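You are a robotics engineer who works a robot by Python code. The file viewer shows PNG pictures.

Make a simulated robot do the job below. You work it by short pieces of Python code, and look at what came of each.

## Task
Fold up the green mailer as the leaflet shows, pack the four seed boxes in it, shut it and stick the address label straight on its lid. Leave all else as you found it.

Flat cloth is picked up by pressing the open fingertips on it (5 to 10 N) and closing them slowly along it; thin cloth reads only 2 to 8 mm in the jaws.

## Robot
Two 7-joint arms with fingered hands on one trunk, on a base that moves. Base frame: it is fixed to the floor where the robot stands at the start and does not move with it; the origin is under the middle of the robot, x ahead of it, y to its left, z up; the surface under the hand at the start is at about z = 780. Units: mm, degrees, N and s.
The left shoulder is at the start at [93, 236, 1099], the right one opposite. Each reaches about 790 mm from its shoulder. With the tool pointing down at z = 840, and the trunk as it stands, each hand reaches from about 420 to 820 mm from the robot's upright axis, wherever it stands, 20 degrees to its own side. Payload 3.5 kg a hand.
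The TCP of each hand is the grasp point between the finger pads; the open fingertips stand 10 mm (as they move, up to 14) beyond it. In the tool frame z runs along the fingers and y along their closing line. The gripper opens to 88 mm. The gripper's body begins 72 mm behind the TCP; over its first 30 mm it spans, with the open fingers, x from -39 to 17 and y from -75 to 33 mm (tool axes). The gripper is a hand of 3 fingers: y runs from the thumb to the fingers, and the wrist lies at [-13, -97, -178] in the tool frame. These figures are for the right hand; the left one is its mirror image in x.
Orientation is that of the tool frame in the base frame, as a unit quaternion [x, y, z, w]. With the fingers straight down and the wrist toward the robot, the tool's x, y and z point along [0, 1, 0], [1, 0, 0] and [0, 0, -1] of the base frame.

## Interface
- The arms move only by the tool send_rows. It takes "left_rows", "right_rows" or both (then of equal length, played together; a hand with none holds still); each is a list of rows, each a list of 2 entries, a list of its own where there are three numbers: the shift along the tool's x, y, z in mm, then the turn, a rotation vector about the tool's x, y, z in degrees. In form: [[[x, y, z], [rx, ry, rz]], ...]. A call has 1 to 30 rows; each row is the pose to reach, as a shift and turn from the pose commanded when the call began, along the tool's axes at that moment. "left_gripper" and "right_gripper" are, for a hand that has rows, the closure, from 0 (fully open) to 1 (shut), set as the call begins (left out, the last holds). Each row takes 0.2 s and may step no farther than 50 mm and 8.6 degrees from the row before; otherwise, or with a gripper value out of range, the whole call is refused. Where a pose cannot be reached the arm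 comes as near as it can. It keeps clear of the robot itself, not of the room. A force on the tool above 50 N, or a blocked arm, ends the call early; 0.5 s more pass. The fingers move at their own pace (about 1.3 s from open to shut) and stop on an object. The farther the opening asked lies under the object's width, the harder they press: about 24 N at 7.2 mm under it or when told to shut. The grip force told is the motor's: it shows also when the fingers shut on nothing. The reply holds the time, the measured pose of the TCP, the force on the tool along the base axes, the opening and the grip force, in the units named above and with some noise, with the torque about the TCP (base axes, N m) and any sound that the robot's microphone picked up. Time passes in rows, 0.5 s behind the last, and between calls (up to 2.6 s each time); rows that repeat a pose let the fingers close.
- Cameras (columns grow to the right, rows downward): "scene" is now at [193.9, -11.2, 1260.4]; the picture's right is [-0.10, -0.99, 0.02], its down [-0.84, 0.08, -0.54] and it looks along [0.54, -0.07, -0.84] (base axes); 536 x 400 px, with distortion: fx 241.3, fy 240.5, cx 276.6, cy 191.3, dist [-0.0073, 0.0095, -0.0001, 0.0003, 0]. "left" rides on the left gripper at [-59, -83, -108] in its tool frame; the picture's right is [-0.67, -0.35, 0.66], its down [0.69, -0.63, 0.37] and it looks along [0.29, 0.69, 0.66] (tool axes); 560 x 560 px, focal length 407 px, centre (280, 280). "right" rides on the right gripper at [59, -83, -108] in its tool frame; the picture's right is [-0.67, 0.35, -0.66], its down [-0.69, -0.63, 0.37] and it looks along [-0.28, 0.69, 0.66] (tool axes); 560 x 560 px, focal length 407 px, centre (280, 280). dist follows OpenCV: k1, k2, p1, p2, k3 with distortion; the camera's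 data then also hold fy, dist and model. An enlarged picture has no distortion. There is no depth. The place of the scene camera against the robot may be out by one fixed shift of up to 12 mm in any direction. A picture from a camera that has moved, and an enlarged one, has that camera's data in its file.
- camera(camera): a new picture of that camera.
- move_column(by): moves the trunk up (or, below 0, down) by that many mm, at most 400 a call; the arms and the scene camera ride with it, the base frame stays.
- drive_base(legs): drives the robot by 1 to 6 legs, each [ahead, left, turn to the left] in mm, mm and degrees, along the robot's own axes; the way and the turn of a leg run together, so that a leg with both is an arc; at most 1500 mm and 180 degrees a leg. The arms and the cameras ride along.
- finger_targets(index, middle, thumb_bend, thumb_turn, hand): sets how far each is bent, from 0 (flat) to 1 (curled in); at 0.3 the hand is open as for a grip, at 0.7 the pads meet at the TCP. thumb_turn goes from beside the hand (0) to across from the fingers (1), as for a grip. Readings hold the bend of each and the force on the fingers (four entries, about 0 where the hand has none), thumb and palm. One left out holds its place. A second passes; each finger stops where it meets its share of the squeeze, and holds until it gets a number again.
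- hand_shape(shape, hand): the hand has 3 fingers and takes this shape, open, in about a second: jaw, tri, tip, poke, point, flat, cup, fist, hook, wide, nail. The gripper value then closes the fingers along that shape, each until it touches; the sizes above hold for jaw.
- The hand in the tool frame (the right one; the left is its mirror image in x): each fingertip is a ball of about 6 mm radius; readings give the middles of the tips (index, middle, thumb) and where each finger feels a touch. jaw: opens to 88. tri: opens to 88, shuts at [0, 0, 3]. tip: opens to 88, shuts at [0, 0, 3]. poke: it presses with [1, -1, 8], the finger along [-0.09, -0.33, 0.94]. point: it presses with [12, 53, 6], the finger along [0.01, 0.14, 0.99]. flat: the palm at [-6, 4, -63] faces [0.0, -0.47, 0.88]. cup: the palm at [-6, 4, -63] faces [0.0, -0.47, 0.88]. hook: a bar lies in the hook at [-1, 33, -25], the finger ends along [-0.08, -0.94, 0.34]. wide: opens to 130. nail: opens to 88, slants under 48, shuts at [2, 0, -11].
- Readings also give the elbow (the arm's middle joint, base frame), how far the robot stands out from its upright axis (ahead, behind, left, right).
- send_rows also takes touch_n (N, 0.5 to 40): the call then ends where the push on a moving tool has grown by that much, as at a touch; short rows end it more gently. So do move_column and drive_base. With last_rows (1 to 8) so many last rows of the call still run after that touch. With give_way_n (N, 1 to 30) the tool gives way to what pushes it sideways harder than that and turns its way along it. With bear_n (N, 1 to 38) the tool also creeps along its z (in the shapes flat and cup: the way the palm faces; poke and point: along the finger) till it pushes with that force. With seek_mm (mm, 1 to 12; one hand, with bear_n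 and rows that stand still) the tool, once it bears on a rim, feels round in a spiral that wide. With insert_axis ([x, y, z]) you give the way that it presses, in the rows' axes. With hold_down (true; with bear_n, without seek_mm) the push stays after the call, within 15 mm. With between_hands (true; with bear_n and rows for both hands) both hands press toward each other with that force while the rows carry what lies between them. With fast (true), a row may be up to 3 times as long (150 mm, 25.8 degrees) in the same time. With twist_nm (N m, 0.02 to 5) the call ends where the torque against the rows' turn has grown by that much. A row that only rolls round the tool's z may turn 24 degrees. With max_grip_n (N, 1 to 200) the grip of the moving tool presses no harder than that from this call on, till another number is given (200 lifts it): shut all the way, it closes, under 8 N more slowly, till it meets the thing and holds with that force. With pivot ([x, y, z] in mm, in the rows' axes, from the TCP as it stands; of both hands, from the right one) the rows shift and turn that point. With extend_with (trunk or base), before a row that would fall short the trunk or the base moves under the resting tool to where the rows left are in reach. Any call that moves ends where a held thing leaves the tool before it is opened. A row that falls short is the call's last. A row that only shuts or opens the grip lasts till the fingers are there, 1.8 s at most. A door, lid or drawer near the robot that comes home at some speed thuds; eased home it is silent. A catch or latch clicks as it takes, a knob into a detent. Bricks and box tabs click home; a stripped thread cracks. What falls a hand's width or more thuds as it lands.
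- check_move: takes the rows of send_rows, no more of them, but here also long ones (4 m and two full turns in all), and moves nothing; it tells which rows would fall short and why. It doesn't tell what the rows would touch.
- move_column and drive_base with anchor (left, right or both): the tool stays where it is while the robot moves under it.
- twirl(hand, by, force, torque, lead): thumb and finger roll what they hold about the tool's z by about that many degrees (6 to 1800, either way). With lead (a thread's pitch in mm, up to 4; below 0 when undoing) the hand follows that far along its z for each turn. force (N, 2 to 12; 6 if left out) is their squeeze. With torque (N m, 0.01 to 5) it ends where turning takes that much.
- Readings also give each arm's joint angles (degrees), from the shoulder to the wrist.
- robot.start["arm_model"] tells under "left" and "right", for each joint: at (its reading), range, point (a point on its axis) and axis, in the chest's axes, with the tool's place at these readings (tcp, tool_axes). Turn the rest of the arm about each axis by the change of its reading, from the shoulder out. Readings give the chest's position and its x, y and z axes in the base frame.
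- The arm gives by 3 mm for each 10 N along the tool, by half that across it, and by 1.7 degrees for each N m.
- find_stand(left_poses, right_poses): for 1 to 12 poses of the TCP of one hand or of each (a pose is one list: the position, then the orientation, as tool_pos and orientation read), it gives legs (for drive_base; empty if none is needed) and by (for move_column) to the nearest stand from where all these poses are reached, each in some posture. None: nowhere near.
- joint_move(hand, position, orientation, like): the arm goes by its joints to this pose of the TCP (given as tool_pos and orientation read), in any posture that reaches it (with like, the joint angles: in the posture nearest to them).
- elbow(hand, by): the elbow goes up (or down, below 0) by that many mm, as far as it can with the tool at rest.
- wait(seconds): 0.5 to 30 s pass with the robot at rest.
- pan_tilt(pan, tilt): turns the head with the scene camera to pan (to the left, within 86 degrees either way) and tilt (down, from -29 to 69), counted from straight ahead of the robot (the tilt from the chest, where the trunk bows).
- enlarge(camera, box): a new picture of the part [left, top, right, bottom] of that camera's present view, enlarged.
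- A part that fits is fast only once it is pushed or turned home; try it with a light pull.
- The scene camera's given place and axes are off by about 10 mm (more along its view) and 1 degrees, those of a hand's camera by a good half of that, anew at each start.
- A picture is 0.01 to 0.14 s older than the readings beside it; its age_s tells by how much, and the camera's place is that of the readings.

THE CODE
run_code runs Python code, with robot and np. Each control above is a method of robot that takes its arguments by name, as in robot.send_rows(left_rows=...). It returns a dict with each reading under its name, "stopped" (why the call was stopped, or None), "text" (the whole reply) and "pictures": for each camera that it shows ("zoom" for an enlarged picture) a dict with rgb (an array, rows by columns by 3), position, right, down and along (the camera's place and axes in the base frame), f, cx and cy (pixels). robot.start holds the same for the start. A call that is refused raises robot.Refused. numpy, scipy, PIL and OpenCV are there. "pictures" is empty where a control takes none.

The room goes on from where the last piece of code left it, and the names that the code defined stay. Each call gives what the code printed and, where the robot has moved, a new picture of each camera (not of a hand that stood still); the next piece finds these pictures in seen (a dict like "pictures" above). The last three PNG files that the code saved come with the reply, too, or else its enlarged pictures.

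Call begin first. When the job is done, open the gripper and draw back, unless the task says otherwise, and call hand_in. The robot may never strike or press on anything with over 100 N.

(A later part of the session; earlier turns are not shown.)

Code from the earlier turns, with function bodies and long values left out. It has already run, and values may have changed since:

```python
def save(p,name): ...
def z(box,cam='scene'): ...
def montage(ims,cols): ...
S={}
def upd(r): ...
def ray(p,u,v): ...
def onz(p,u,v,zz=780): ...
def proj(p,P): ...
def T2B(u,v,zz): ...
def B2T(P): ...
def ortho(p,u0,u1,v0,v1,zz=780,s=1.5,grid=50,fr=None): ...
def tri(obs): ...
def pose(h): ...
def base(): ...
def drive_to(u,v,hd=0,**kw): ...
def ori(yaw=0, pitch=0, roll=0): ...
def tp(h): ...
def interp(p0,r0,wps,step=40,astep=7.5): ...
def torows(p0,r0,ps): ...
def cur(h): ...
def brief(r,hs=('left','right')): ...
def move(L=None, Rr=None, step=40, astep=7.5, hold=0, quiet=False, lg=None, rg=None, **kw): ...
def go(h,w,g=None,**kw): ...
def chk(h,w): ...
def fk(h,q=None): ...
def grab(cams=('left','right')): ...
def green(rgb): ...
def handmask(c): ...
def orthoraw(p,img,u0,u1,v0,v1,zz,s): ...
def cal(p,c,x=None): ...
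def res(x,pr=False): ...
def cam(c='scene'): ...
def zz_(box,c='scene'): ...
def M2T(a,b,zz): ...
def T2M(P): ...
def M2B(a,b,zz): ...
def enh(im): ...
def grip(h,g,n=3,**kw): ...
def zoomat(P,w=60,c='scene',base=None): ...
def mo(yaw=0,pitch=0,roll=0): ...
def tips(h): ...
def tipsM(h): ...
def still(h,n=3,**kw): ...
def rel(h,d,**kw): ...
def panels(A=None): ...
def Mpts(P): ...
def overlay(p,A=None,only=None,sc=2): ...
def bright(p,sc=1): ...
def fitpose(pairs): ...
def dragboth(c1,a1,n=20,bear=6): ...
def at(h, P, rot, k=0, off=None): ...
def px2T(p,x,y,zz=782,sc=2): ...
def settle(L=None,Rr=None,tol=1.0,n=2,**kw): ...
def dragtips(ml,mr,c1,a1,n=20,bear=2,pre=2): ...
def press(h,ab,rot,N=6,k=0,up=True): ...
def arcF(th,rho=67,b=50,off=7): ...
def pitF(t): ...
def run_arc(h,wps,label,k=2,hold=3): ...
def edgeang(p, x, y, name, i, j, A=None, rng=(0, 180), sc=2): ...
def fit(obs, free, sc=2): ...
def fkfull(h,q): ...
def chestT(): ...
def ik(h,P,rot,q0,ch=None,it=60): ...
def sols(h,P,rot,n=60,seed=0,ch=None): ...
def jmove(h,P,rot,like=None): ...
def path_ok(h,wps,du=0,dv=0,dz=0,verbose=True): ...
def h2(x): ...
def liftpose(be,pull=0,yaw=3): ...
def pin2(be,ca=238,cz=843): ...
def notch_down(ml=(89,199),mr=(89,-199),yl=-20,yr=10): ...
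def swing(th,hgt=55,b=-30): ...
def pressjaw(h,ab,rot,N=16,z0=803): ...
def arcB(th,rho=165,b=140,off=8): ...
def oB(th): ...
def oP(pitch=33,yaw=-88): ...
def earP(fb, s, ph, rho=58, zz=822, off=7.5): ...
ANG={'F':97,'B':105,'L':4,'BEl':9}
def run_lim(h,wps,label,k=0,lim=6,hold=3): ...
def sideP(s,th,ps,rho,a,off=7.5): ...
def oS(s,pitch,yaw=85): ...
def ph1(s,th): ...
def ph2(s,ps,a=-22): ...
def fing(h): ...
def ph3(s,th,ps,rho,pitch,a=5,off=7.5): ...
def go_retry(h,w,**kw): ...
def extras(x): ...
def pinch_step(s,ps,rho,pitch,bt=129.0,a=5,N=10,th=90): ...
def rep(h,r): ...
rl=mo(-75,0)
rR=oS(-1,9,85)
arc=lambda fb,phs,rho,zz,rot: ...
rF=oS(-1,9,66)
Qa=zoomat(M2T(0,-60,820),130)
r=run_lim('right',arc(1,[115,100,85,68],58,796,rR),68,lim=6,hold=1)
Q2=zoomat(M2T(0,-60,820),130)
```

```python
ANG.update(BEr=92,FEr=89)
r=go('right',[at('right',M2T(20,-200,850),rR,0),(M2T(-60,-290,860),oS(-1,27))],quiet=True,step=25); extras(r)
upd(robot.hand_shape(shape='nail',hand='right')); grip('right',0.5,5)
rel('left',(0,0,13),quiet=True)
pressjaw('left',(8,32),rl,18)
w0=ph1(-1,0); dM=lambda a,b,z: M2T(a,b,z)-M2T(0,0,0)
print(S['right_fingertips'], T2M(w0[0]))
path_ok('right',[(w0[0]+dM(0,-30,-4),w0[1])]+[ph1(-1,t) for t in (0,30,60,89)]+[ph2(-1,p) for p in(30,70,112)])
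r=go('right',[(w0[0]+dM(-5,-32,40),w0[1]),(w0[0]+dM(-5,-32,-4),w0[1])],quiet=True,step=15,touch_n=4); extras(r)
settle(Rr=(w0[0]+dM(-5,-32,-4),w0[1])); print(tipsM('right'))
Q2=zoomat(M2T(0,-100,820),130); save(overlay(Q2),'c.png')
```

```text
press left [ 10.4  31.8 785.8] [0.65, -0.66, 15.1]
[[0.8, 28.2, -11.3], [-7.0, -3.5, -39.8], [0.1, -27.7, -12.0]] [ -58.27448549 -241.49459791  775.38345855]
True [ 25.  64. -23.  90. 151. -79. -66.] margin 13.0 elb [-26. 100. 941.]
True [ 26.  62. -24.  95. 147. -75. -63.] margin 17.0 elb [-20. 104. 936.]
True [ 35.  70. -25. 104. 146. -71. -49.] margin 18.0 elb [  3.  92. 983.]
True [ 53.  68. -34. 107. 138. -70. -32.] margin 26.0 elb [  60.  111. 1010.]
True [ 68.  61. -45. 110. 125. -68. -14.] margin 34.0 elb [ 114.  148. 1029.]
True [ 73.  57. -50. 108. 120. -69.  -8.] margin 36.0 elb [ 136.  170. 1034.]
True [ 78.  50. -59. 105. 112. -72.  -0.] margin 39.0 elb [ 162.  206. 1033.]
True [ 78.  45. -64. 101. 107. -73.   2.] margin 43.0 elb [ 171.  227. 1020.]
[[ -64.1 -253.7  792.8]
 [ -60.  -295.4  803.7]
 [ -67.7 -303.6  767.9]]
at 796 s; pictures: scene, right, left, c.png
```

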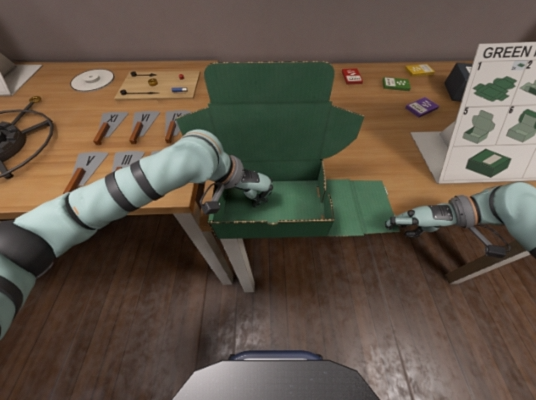

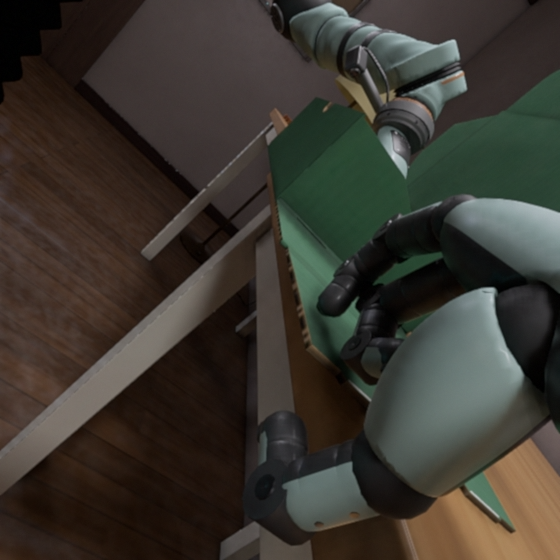

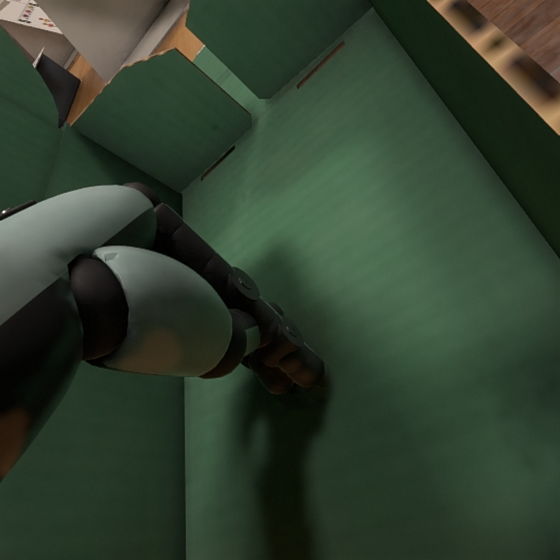

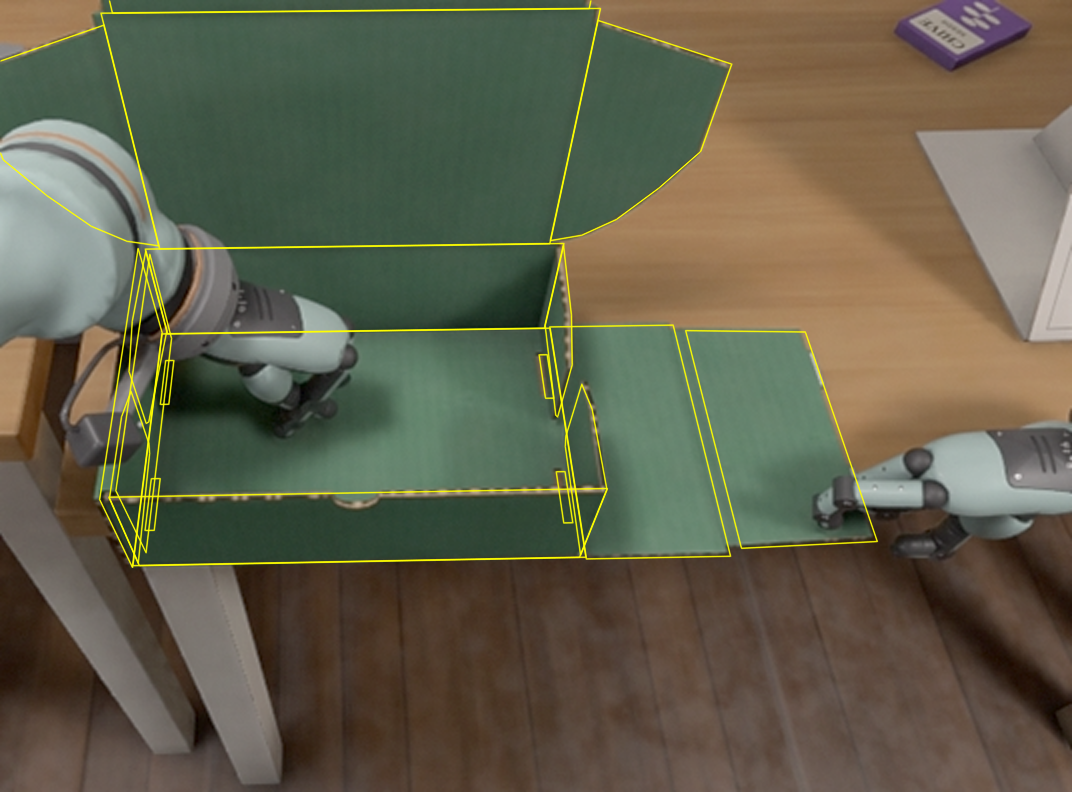

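```python
r=run_lim('right',[(w0[0]+dM(0,-15,-3),w0[1]),(w0[0]+dM(0,0,-3),w0[1])],'under',k=2,lim=3,hold=2)
if not r['stopped']: r=run_lim('right',[ph1(-1,t) for t in (0,4,8,12,18,24,30)],30,k=2,lim=7)
ANG.update(Sr=30,Ir=9)
Q2=zoomat(M2T(0,-100,820),130); save(overlay(Q2),'c.png')
```

```text
under [ -58.  -271.8  771.4] [ 0.36  0.46 -0.03] [0.0, 0.0, 0.0, 0.0, 0.0, 0.0] None
30 [ -49.9 -251.   859.7] [-0.69 -0.61 -0.49] [0.1, 0.1, 0.1, 0.1, 0.8, 0.0] [None, None, [0.7, -21.7, -13.9]]
at 803 s; pictures: scene, right, c.png
```

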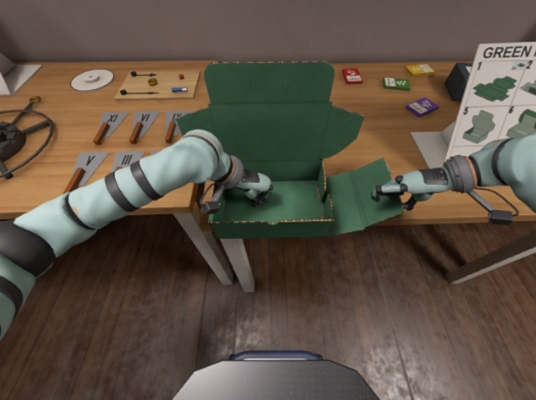

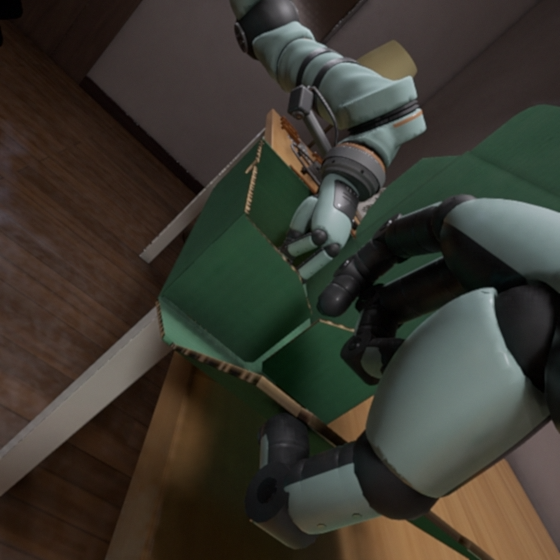

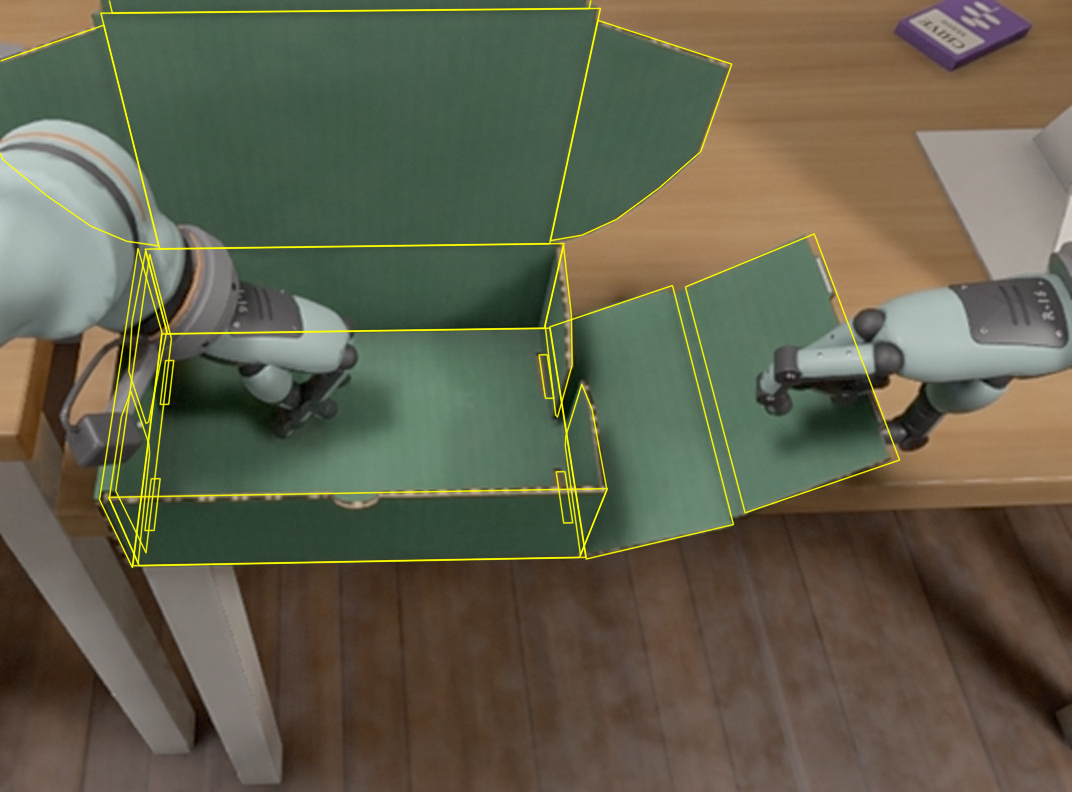

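```python
r=run_lim('right',[ph1(-1,t) for t in (38,46,54,62,70)],70,k=2,lim=5)
ANG.update(Sr=70,Ir=9); Qa=zoomat(M2T(0,-100,840),130); save(overlay(Qa),'a.png')
if not r['stopped']: r=run_lim('right',[ph1(-1,t) for t in (76,82,86,89)],89,k=2,lim=4)
ANG.update(Sr=89,Ir=9)
Q2=zoomat(M2T(0,-100,840),130); save(overlay(Q2),'c.png')
```

```text
70 [ -25.8 -167.   922.6] [-0.23 -0.67  0.43] [0.1, 0.0, 0.0, 0.0, 0.7, 0.1] [None, None, [0.1, -23.4, -10.9]]
89 [ -22.6 -120.7  932.9] [-0.31 -0.57  0.07] [0.0, 0.0, 0.1, 0.0, 0.7, 0.0] [None, None, [0.0, -23.5, -7.4]]
at 811 s; pictures: scene, right, a.png, c.png
```

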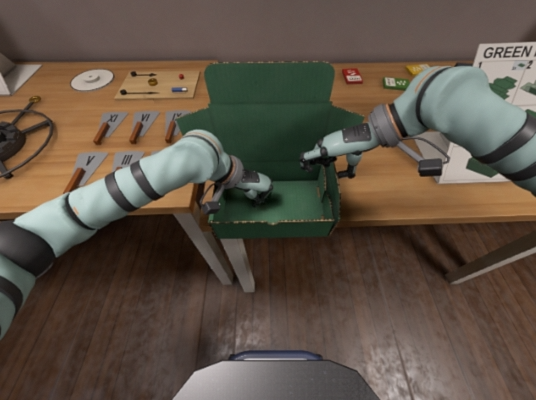

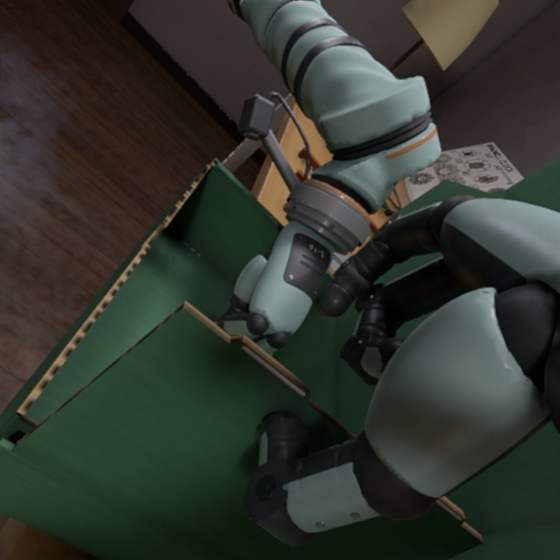

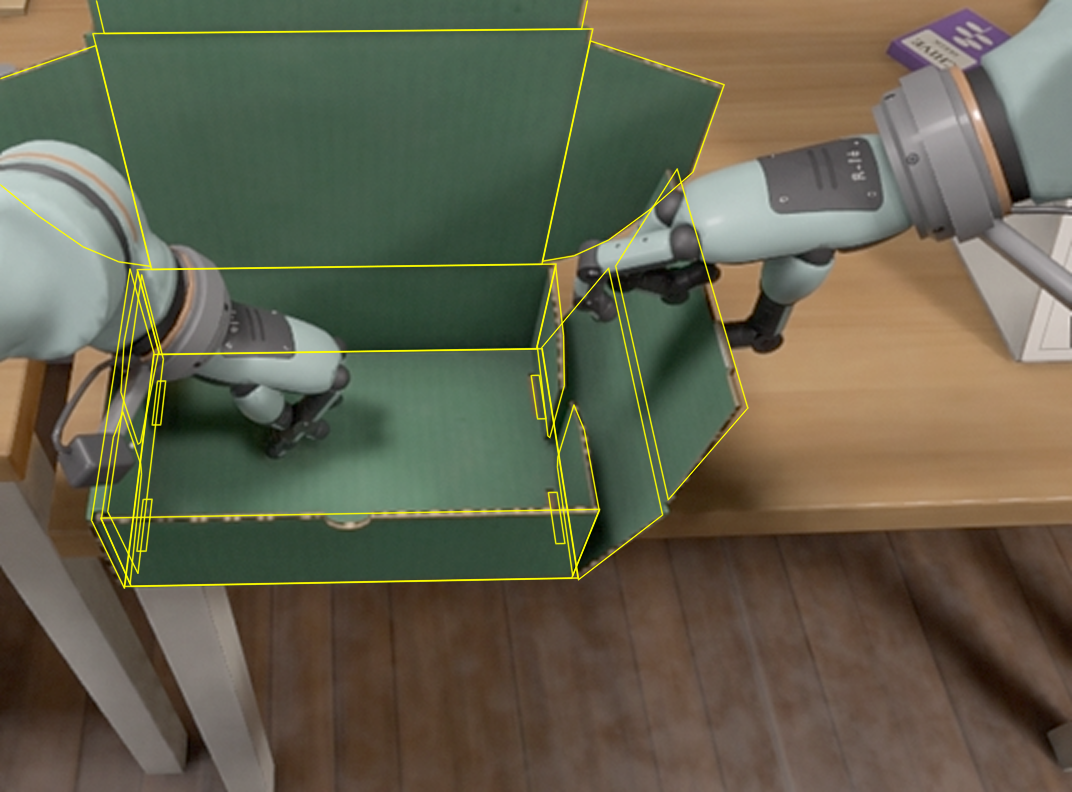

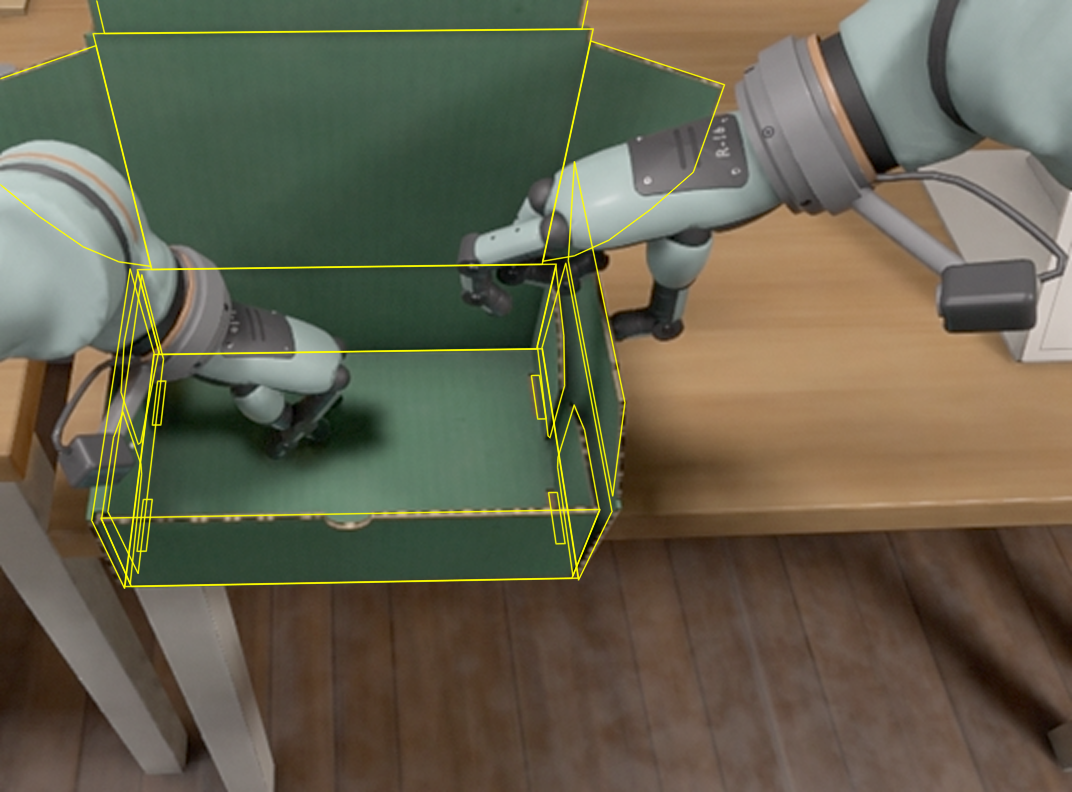

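```python
r=run_lim('right',[ph2(-1,p) for p in (15,25,35,45,55,65)],65,k=2,lim=6)
ANG.update(Sr=90,Ir=65); Qa=zoomat(M2T(0,-100,840),130); save(overlay(Qa),'a.png')
if not r['stopped']: r=run_lim('right',[ph2(-1,p) for p in (75,85,95,104,112)],112,k=2,lim=5)
ANG.update(Sr=90,Ir=112)
Q2=zoomat(M2T(0,-100,840),130); save(overlay(Q2),'c.png'); print(tipsM('right'),tipsM('left'))
```

```text
65 [-25.9 -67.6 896. ] [ 0.65 -1.24  2.16] [0.0, 0.0, 0.0, 0.0, 2.0, 0.0] [None, None, [-2.0, -25.6, -3.3]]
112 [-20.3 -54.8 847.1] [0.62 0.08 1.44] [0.0, 0.1, 0.0, 0.1, 1.6, 0.0] [None, None, [-2.6, -30.9, -6.1]]
[[-16.2   1.7 841. ]
 [-11.1 -27.1 873. ]
 [-20.3 -54.8 847.1]] [[  5.   43.  788.2]
 [ 16.3  41.7 788.8]
 [ 16.7  18.5 790.4]]
at 818 s; pictures: scene, right, a.png, c.png
```

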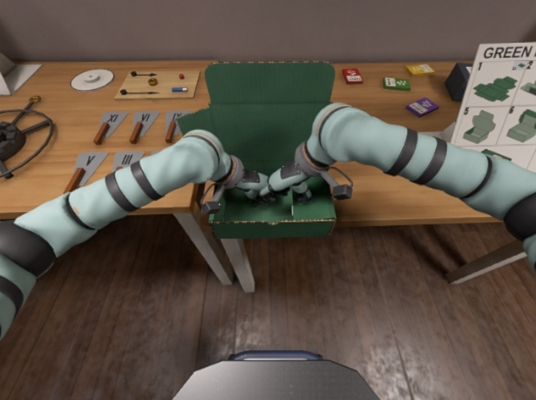

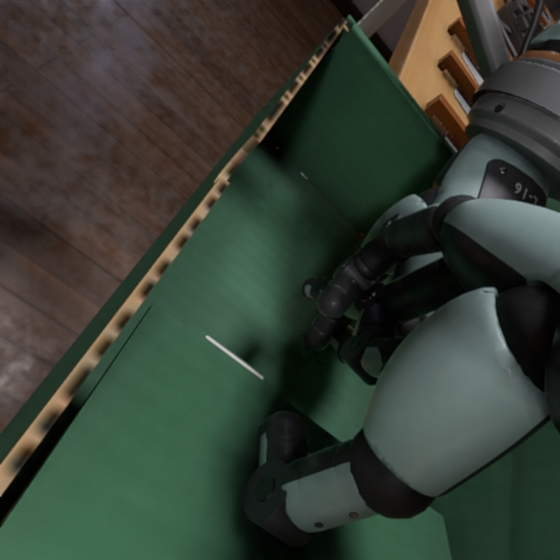

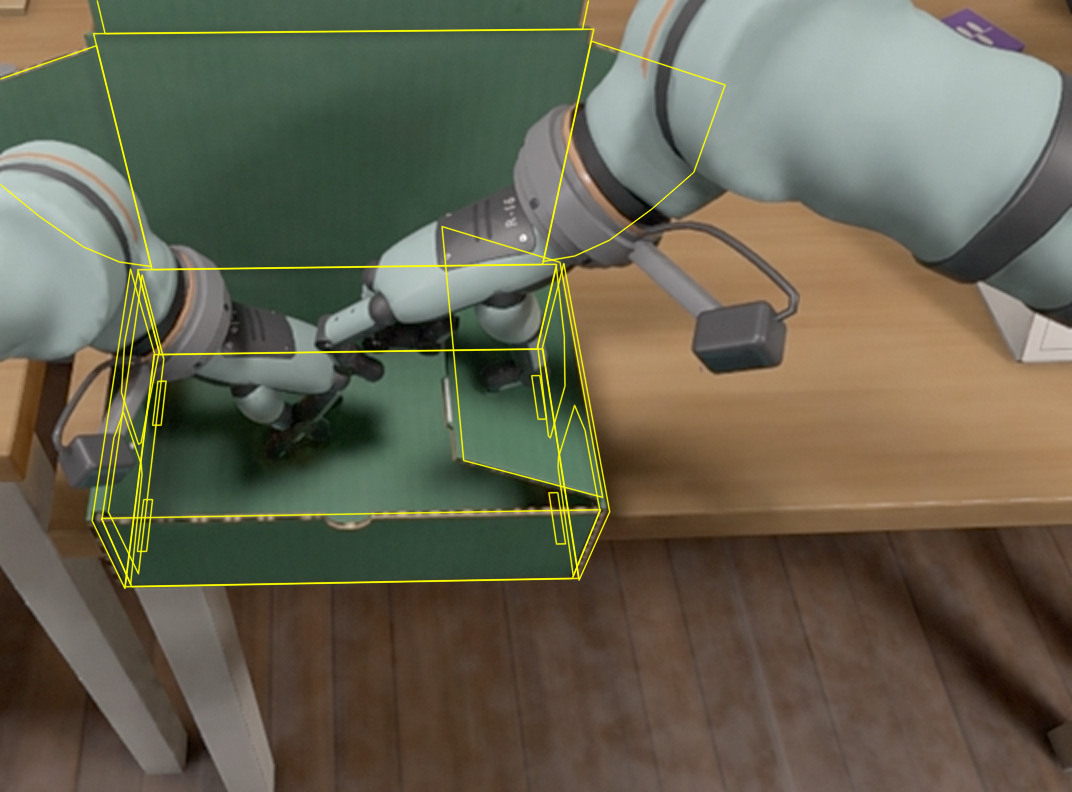

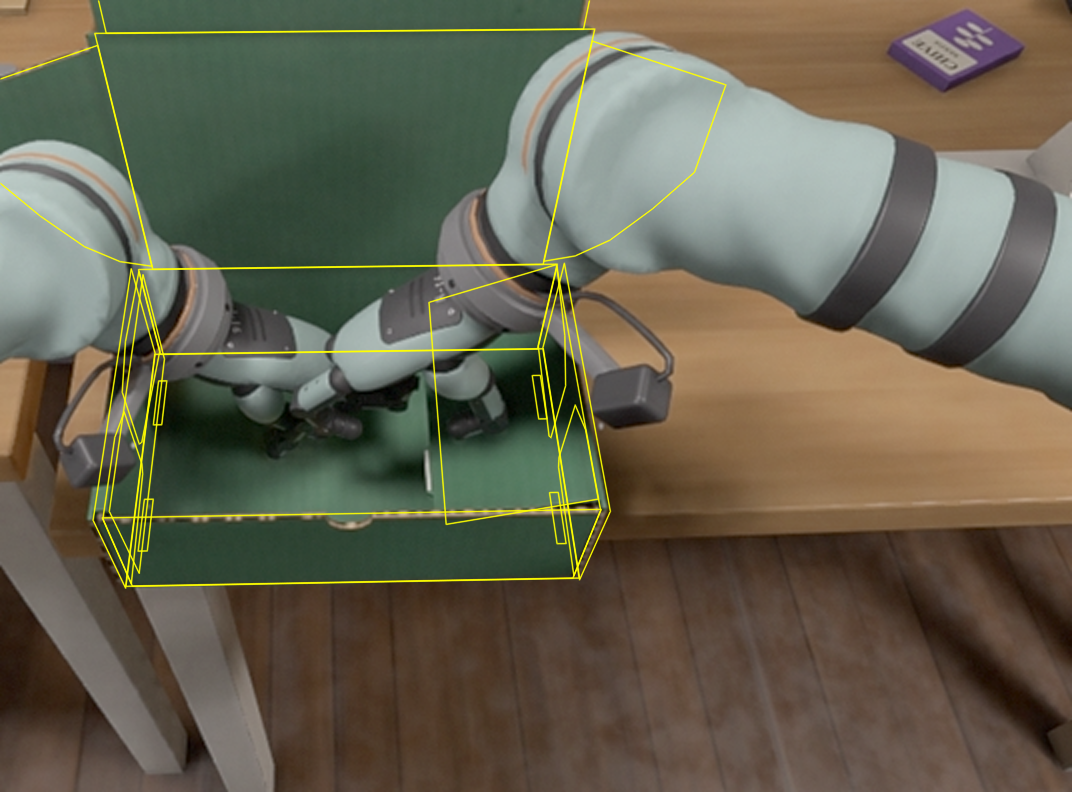

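```python
wp=[ph2(-1,p) for p in (100,88,76)]
for th,ps,pit,off in((84,72,2,7.5),(76,68,6,7.5),(68,65,10,7.5),(60,62,14,10),(56,58,16,30)):
    wp.append(at('right',sideP(-1,th,ps,58,-22,off),oS(-1,pit),2))
r=run_lim('right',wp,'rel',k=2,lim=5,hold=1)
r=rel('right',(0,-30,25),quiet=True)
upd(robot.hand_shape(shape='jaw',hand='right')); grip('right',0.29,4,max_grip_n=10)
ANG.update(Sr=61,Ir=63)
Q2=zoomat(M2T(0,-100,840),130); save(overlay(Q2),'c.png'); print(tipsM('right'),S['right_fingertips'])
```

```text
rel [ -22.1 -175.   918. ] [0.62 0.08 1.44] [0.0, 0.0, 0.0, 0.1, 0.1, 0.0] None
[[ -22.5 -135.   949.6]
 [  -8.8 -135.4  949.6]
 [ -24.  -207.1  930.4]] [[4.6, 36.3, 3.5], [-9.1, 37.1, 3.6], [-0.1, -38.1, 2.1]]
at 828 s; pictures: scene, right, c.png
```

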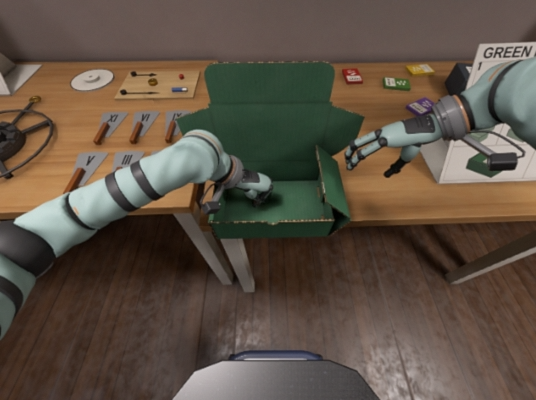

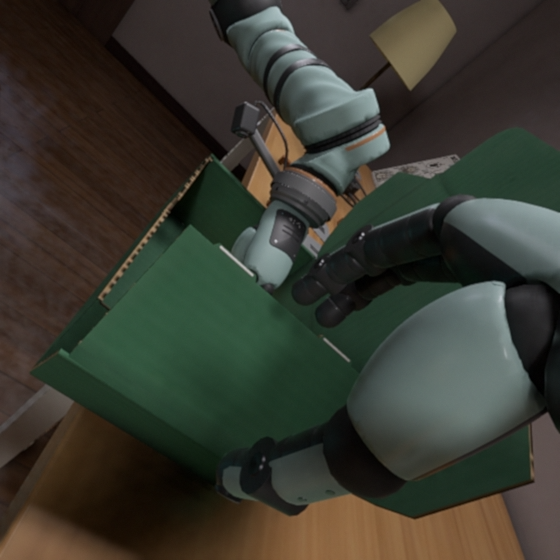

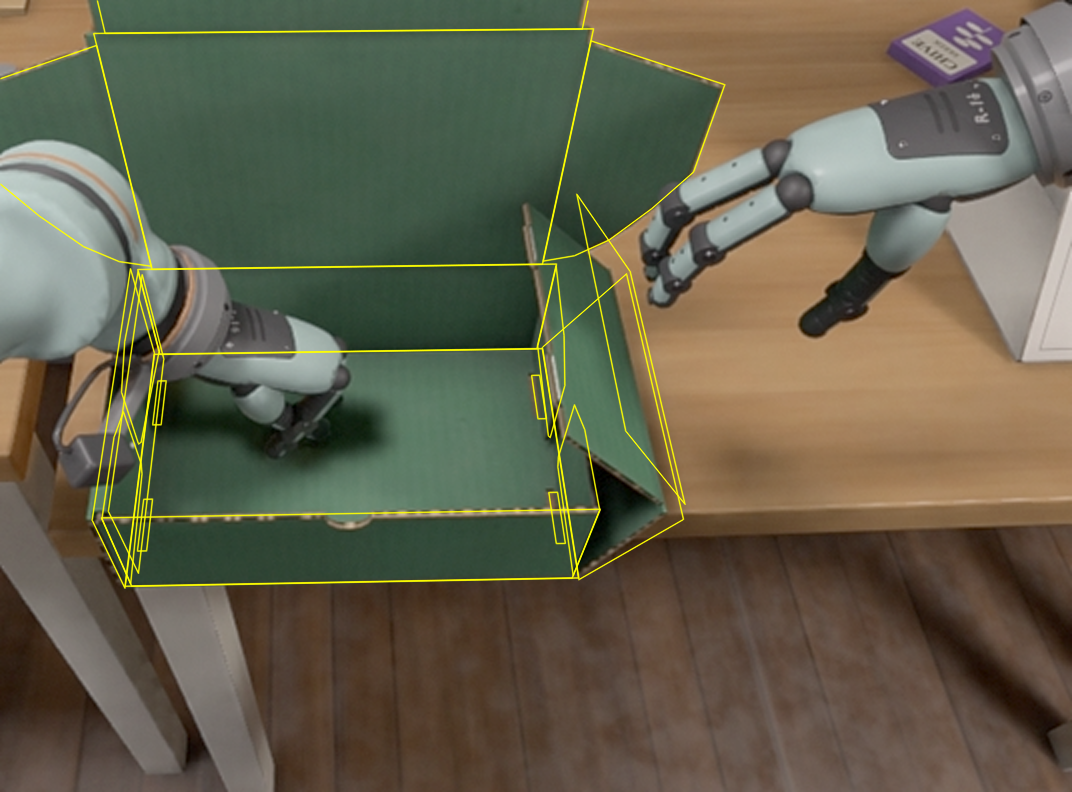

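```python
fit([(Q2,'Sr',1,664,512),(Q2,'Ir',1,565,437),(Q2,'Ir',2,527,205)],['Sr','Ir'])
th0,ps0=ANG['Sr'],ANG['Ir']
seq=[(th0,ps0,60,24),(76,max(ps0,72),60,22),(84,max(ps0+3,78),60,20),(89,86,59,18),(90,94,58,16),(90,102,58,15)]
r=go('right',[ph3(-1,th0,ps0,60,24,off=25)],quiet=True,step=15,touch_n=4)
r=run_lim('right',[ph3(-1,*x) for x in seq],'ph3',lim=6)
print(tipsM('right'))
ANG.update(Sr=90,Ir=102)
Q2=zoomat(M2T(0,-100,840),130); save(overlay(Q2),'c.png')
```

```text
{'Sr': np.float64(69.6), 'Ir': np.float64(67.2)} res [-0.1  1.3  0.1  1.  -0.2 -1. ]
ph3 [ -2.1 -57.  855.4] [0.07 0.01 0.99] [0.0, 0.8, 0.0, 0.0, 0.0, 0.0] [None, [-8.3, 38.3, 9.7], None]
[[  -2.1  -57.   855.4]
 [  11.9  -56.   855.5]
 [   2.6 -130.2  836.7]]
at 835 s; pictures: scene, right, c.png
```

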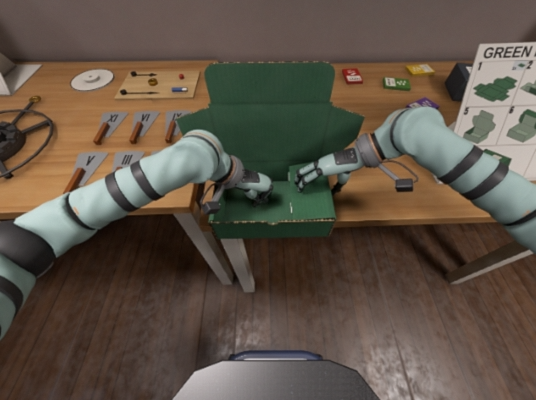

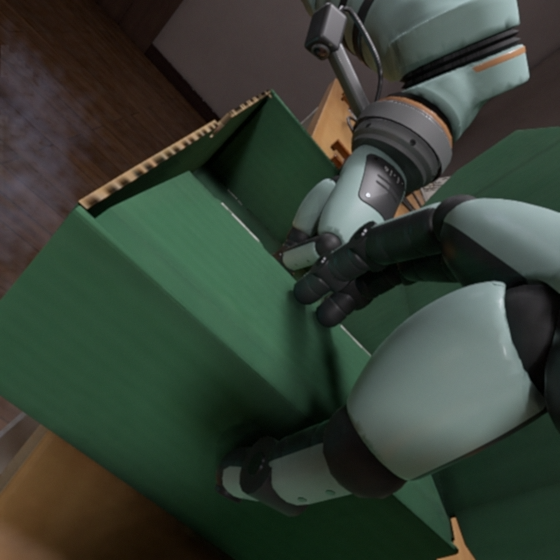

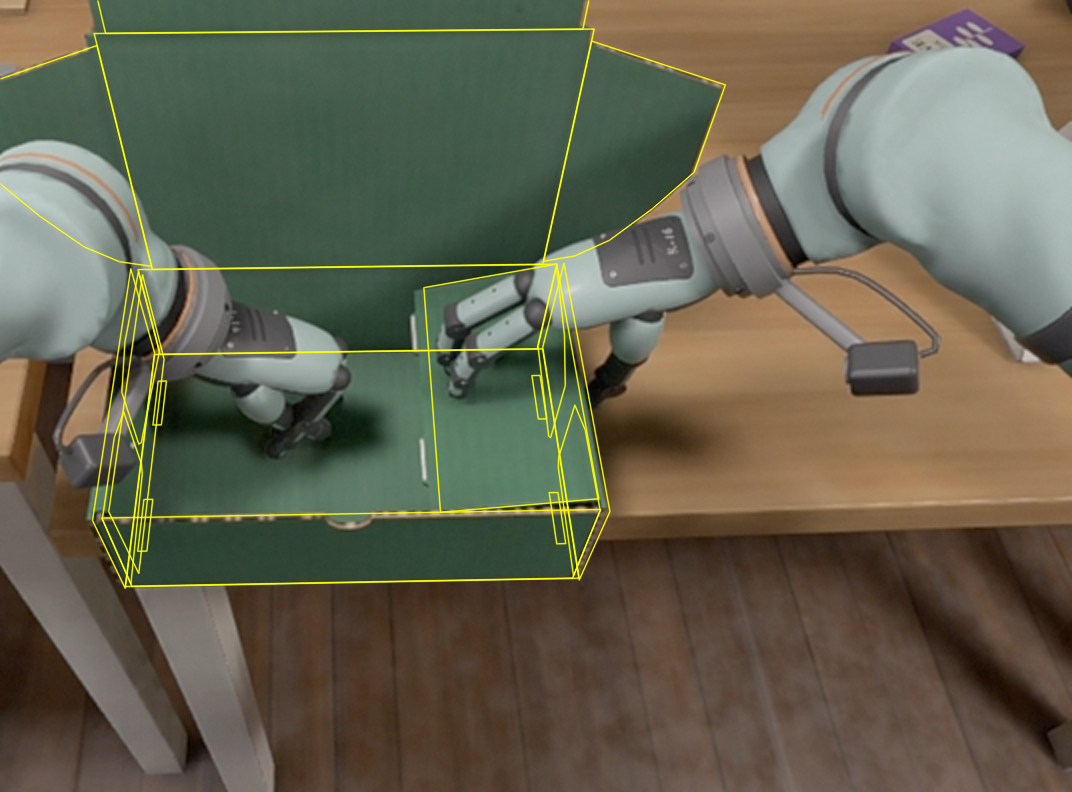

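```python
for x in [(113,57,12),(126,56,9),(137,56,6),(147,56,3),(156,57,0),(163,58,0)]:
    r=pinch_step(-1,*x,bt=128.5)
    if r['stopped']: break
ANG.update(Sr=90,Ir=163)
Q2=zoomat(M2T(0,-60,840),130); save(overlay(Q2),'c.png'); pl=cam('left'); save(bright(pl),'a.png')
```

```text
113 g 0.33 gap 58.9 [[-59.2, 847.4], [-59.6, 847.6], [-132.1, 834.0]] [-0.3  0.1  1.2] [0.0, 1.1, 0.0, 0.0, 0.0, 0.0]
126 g 0.4 gap 53.7 [[-62.6, 835.1], [-62.1, 834.9], [-128.2, 824.6]] [0.2 1.3 1.5] [0.8, 1.1, 0.0, 0.0, 0.0, 0.0]
137 g 0.47 gap 47.0 [[-71.8, 827.6], [-71.5, 828.2], [-131.3, 822.1]] [-0.5  2.5  1. ] [1.0, 1.3, 0.1, 0.0, 0.0, 0.0]
147 g 0.55 gap 40.3 [[-75.9, 817.3], [-74.7, 818.3], [-128.3, 815.5]] [-0.   1.6  1.1] [0.9, 1.1, 0.0, 0.0, 0.0, 0.0]
156 g 0.63 gap 33.4 [[-85.6, 810.9], [-85.9, 810.2], [-132.6, 810.9]] [0.4 1.4 1. ] [0.6, 1.1, 0.1, 0.0, 0.0, 0.0]
163 g 0.7 gap 26.2 [[-87.7, 806.7], [-87.6, 807.1], [-124.1, 808.0]] [0.  1.1 0.6] [2.2, 1.1, 0.1, 0.0, 1.7, 0.0]
at 849 s; pictures: scene, right, c.png, a.png
```

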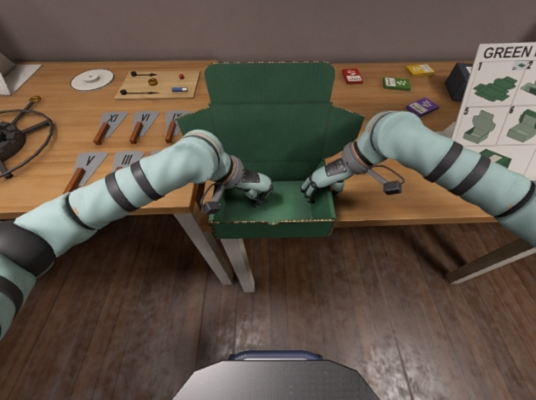

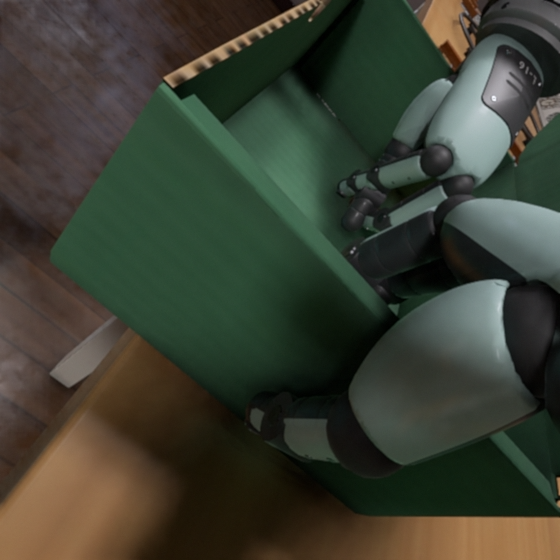

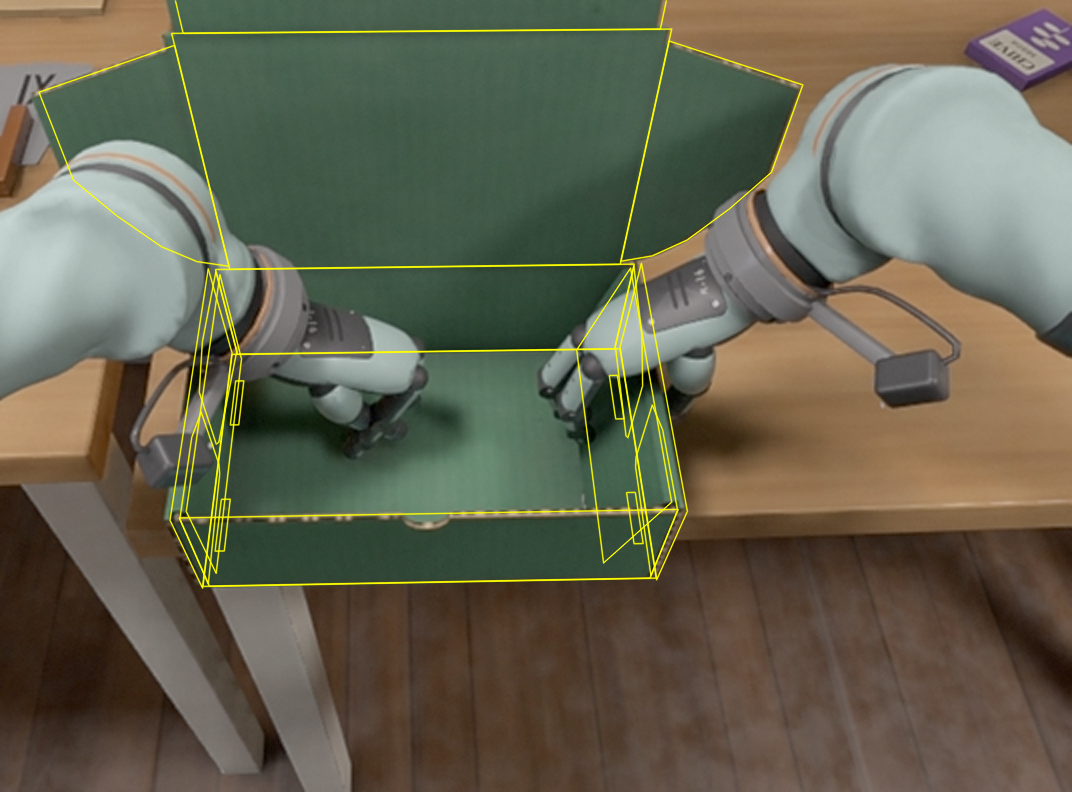

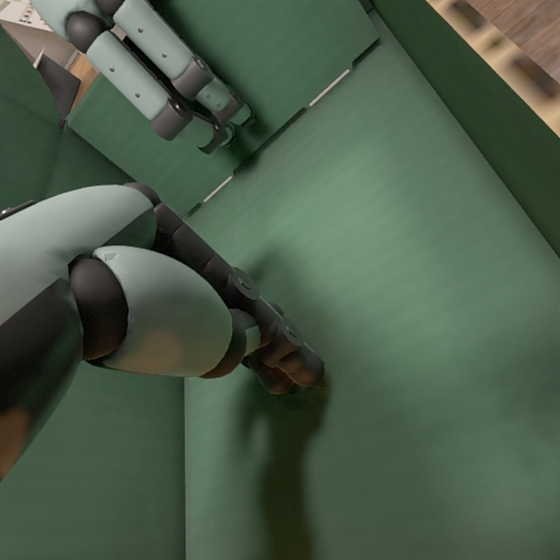

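```python
rot=oS(-1,0,90)
r=go_retry('right',(M2T(4,-109,804.5),rot),quiet=True,step=1.5,hold=2); rep('right',r)
r=go_retry('right',(M2T(4,-112,805),rot),g=1.0,quiet=True,step=1.5,hold=4,max_grip_n=12); rep('right',r)
r=go_retry('right',(M2T(4,-116.5,806),rot),g=1.0,quiet=True,step=1.0,hold=5,max_grip_n=30); rep('right',r)
pl=cam('left'); save(bright(pl),'a.png')
```

```text
right p [318.4 482.  806.9] z [ 0.  0. -1.] y [0.01 1.   0.  ] F [-0.   3.6 -0.1] gap 28.4 ff [1.6, 2.1, 0.0, 0.0, 0.0, 0.1] elb [124. 185. 967.]
STOPPED stopped in row 7 (right hand): the held thing left the tool; the commanded pose is now the measured one
   left_mean force : [-0.25, -1.43, 17.77]
   left_still pressing with : 18
   left_touch : [[-7.0, -11.3, 3.0], [5.3, -3.7, 0.0], None]
   right_mean force : [3.12, 3.32, 4.9]
   right_touch : [[4.6, 16.3, 4.4], [-10.2, 17.4, 5.1], None]
   right joints allow a turn about the tool's z of : [120.0, -220.0]
   stopped in row 7 (right hand) : the held thing left the tool; the commanded pose is now the measured one
[[-88.9, 804.0], [-89.2, 804.2], [-127.7, 804.4]] gap 28.2 [4.1, 2.9, 0.0, 0.0, 0.0, 0.1] [0.4 6.3 3.9] None
[[-88.5, 799.5], [-88.5, 801.9], [-124.1, 801.4]] gap 25.5 [7.8, 5.1, 0.0, 0.0, 8.9, 0.0] [-0.3  3.2  4.7] None
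[[-106.8, 801.2], [-107.2, 800.7], [-123.0, 803.2]] gap 13.8 [10.5, 4.1, 0.1, 0.0, 18.2, 0.0] [ 0.8 -0.8 -3.3] None
at 856 s; pictures: scene, right, a.png
```

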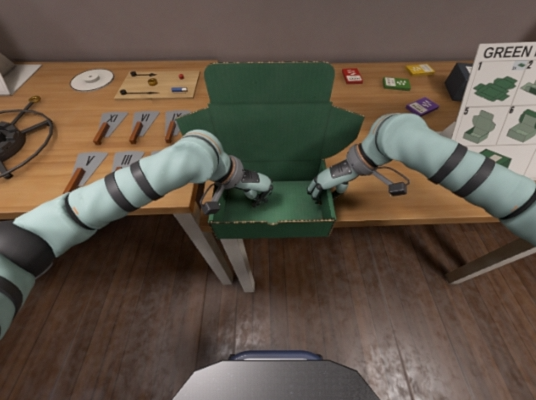

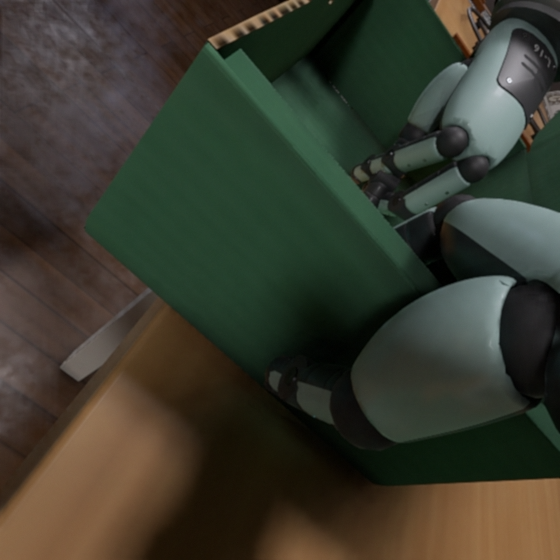

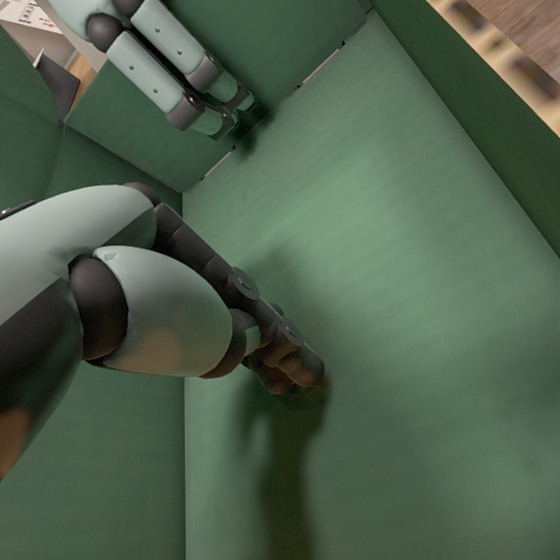

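```python
r=go('right',(M2T(4,-116,803),rot),g=1.0,quiet=True,step=1.5,hold=3,max_grip_n=4); rep('right',r)
q=zz_([160,0,400,240],'left')
r=grip('right',0.70,5); rep('right',r)
q2=zz_([160,0,400,240],'left'); save(montage([bright(q),bright(q2)],2),'a.png')
```

```text
right p [320.1 472.3 805.8] z [ 0.  0. -1.] y [0.01 1.   0.  ] F [-0.1 -3.4  0.7] gap 14.8 ff [0.0, 0.1, 0.1, 0.0, 3.2, 0.1] elb [117. 176. 966.]
STOPPED stopped in row 6 (right hand): the held thing left the tool; the commanded pose is now the measured one
   left_mean force : [0.79, 1.86, 18.06]
   left_still pressing with : 18
   left_touch : [[-6.8, -12.3, 3.1], [6.3, -3.3, -1.1], None]
   right_mean force : [-1.39, -4.64, 0.51]
   right_touch : [None, None, [0.0, -2.7, 1.9]]
   right joints allow a turn about the tool's z of : [130.0, -220.0]
   heard : click, click
   stopped in row 6 (right hand) : the held thing left the tool; the commanded pose is now the measured one
[[-104.7, 804.1], [-101.8, 803.4], [-125.7, 803.5]] gap 14.8 [0.0, 0.1, 0.1, 0.0, 3.2, 0.1] [ 0.4 -4.8  0.5] stopped in row 6 (right hand): the held thing left the tool; the commanded pose is now the measured one
    heard click, click
    stopped in row 6 (right hand) the held thing left the tool; the commanded pose is now the measured one
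[[-98.2, 802.0], [-97.2, 802.3], [-136.3, 801.9]] gap 24.4 [0.0, 0.1, 0.1, 0.0, 0.0, 0.0] [ 0.  -0.4  0.1] None
    heard click, click
at 859 s; pictures: scene, right, a.png
```

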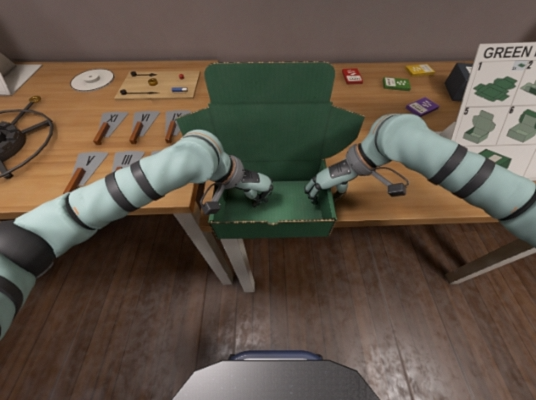

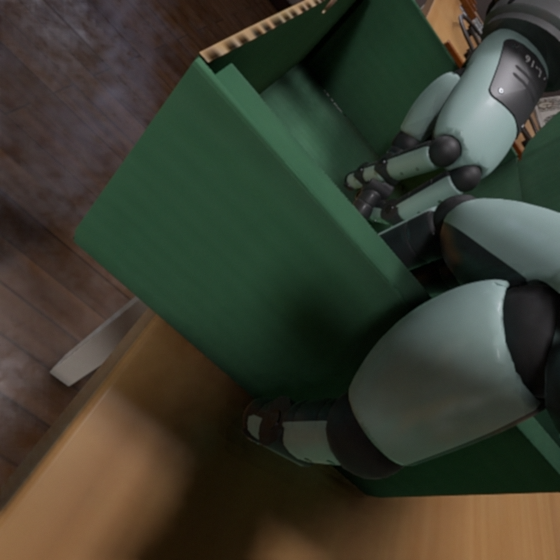

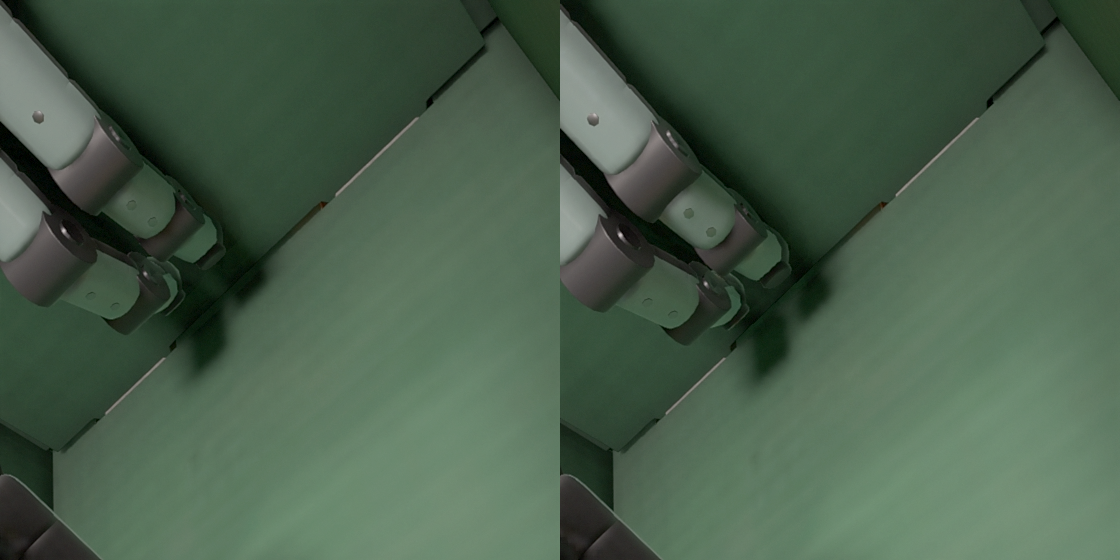

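```python
r=go('right',(M2T(4,-117,900),rot),quiet=True,step=20,touch_n=4); extras(r)
r=go('left',[(M2T(8,32,830),rl),(M2T(0,40,900),rl)],quiet=True,step=20); extras(r)
ANG.update(Sr=90,Ir=180)
pl=cam('left'); pr=cam('right')
ql=zoomat(M2T(0,-114,785),130,'left'); qr=zoomat(M2T(0,114,785),110,'right')
save(montage([bright(ql),bright(qr)],2),'a.png')
Q2=zoomat(M2T(0,0,840),130); save(overlay(Q2),'c.png')
```

```text
at 867 s; pictures: scene, right, left, a.png, c.png
```

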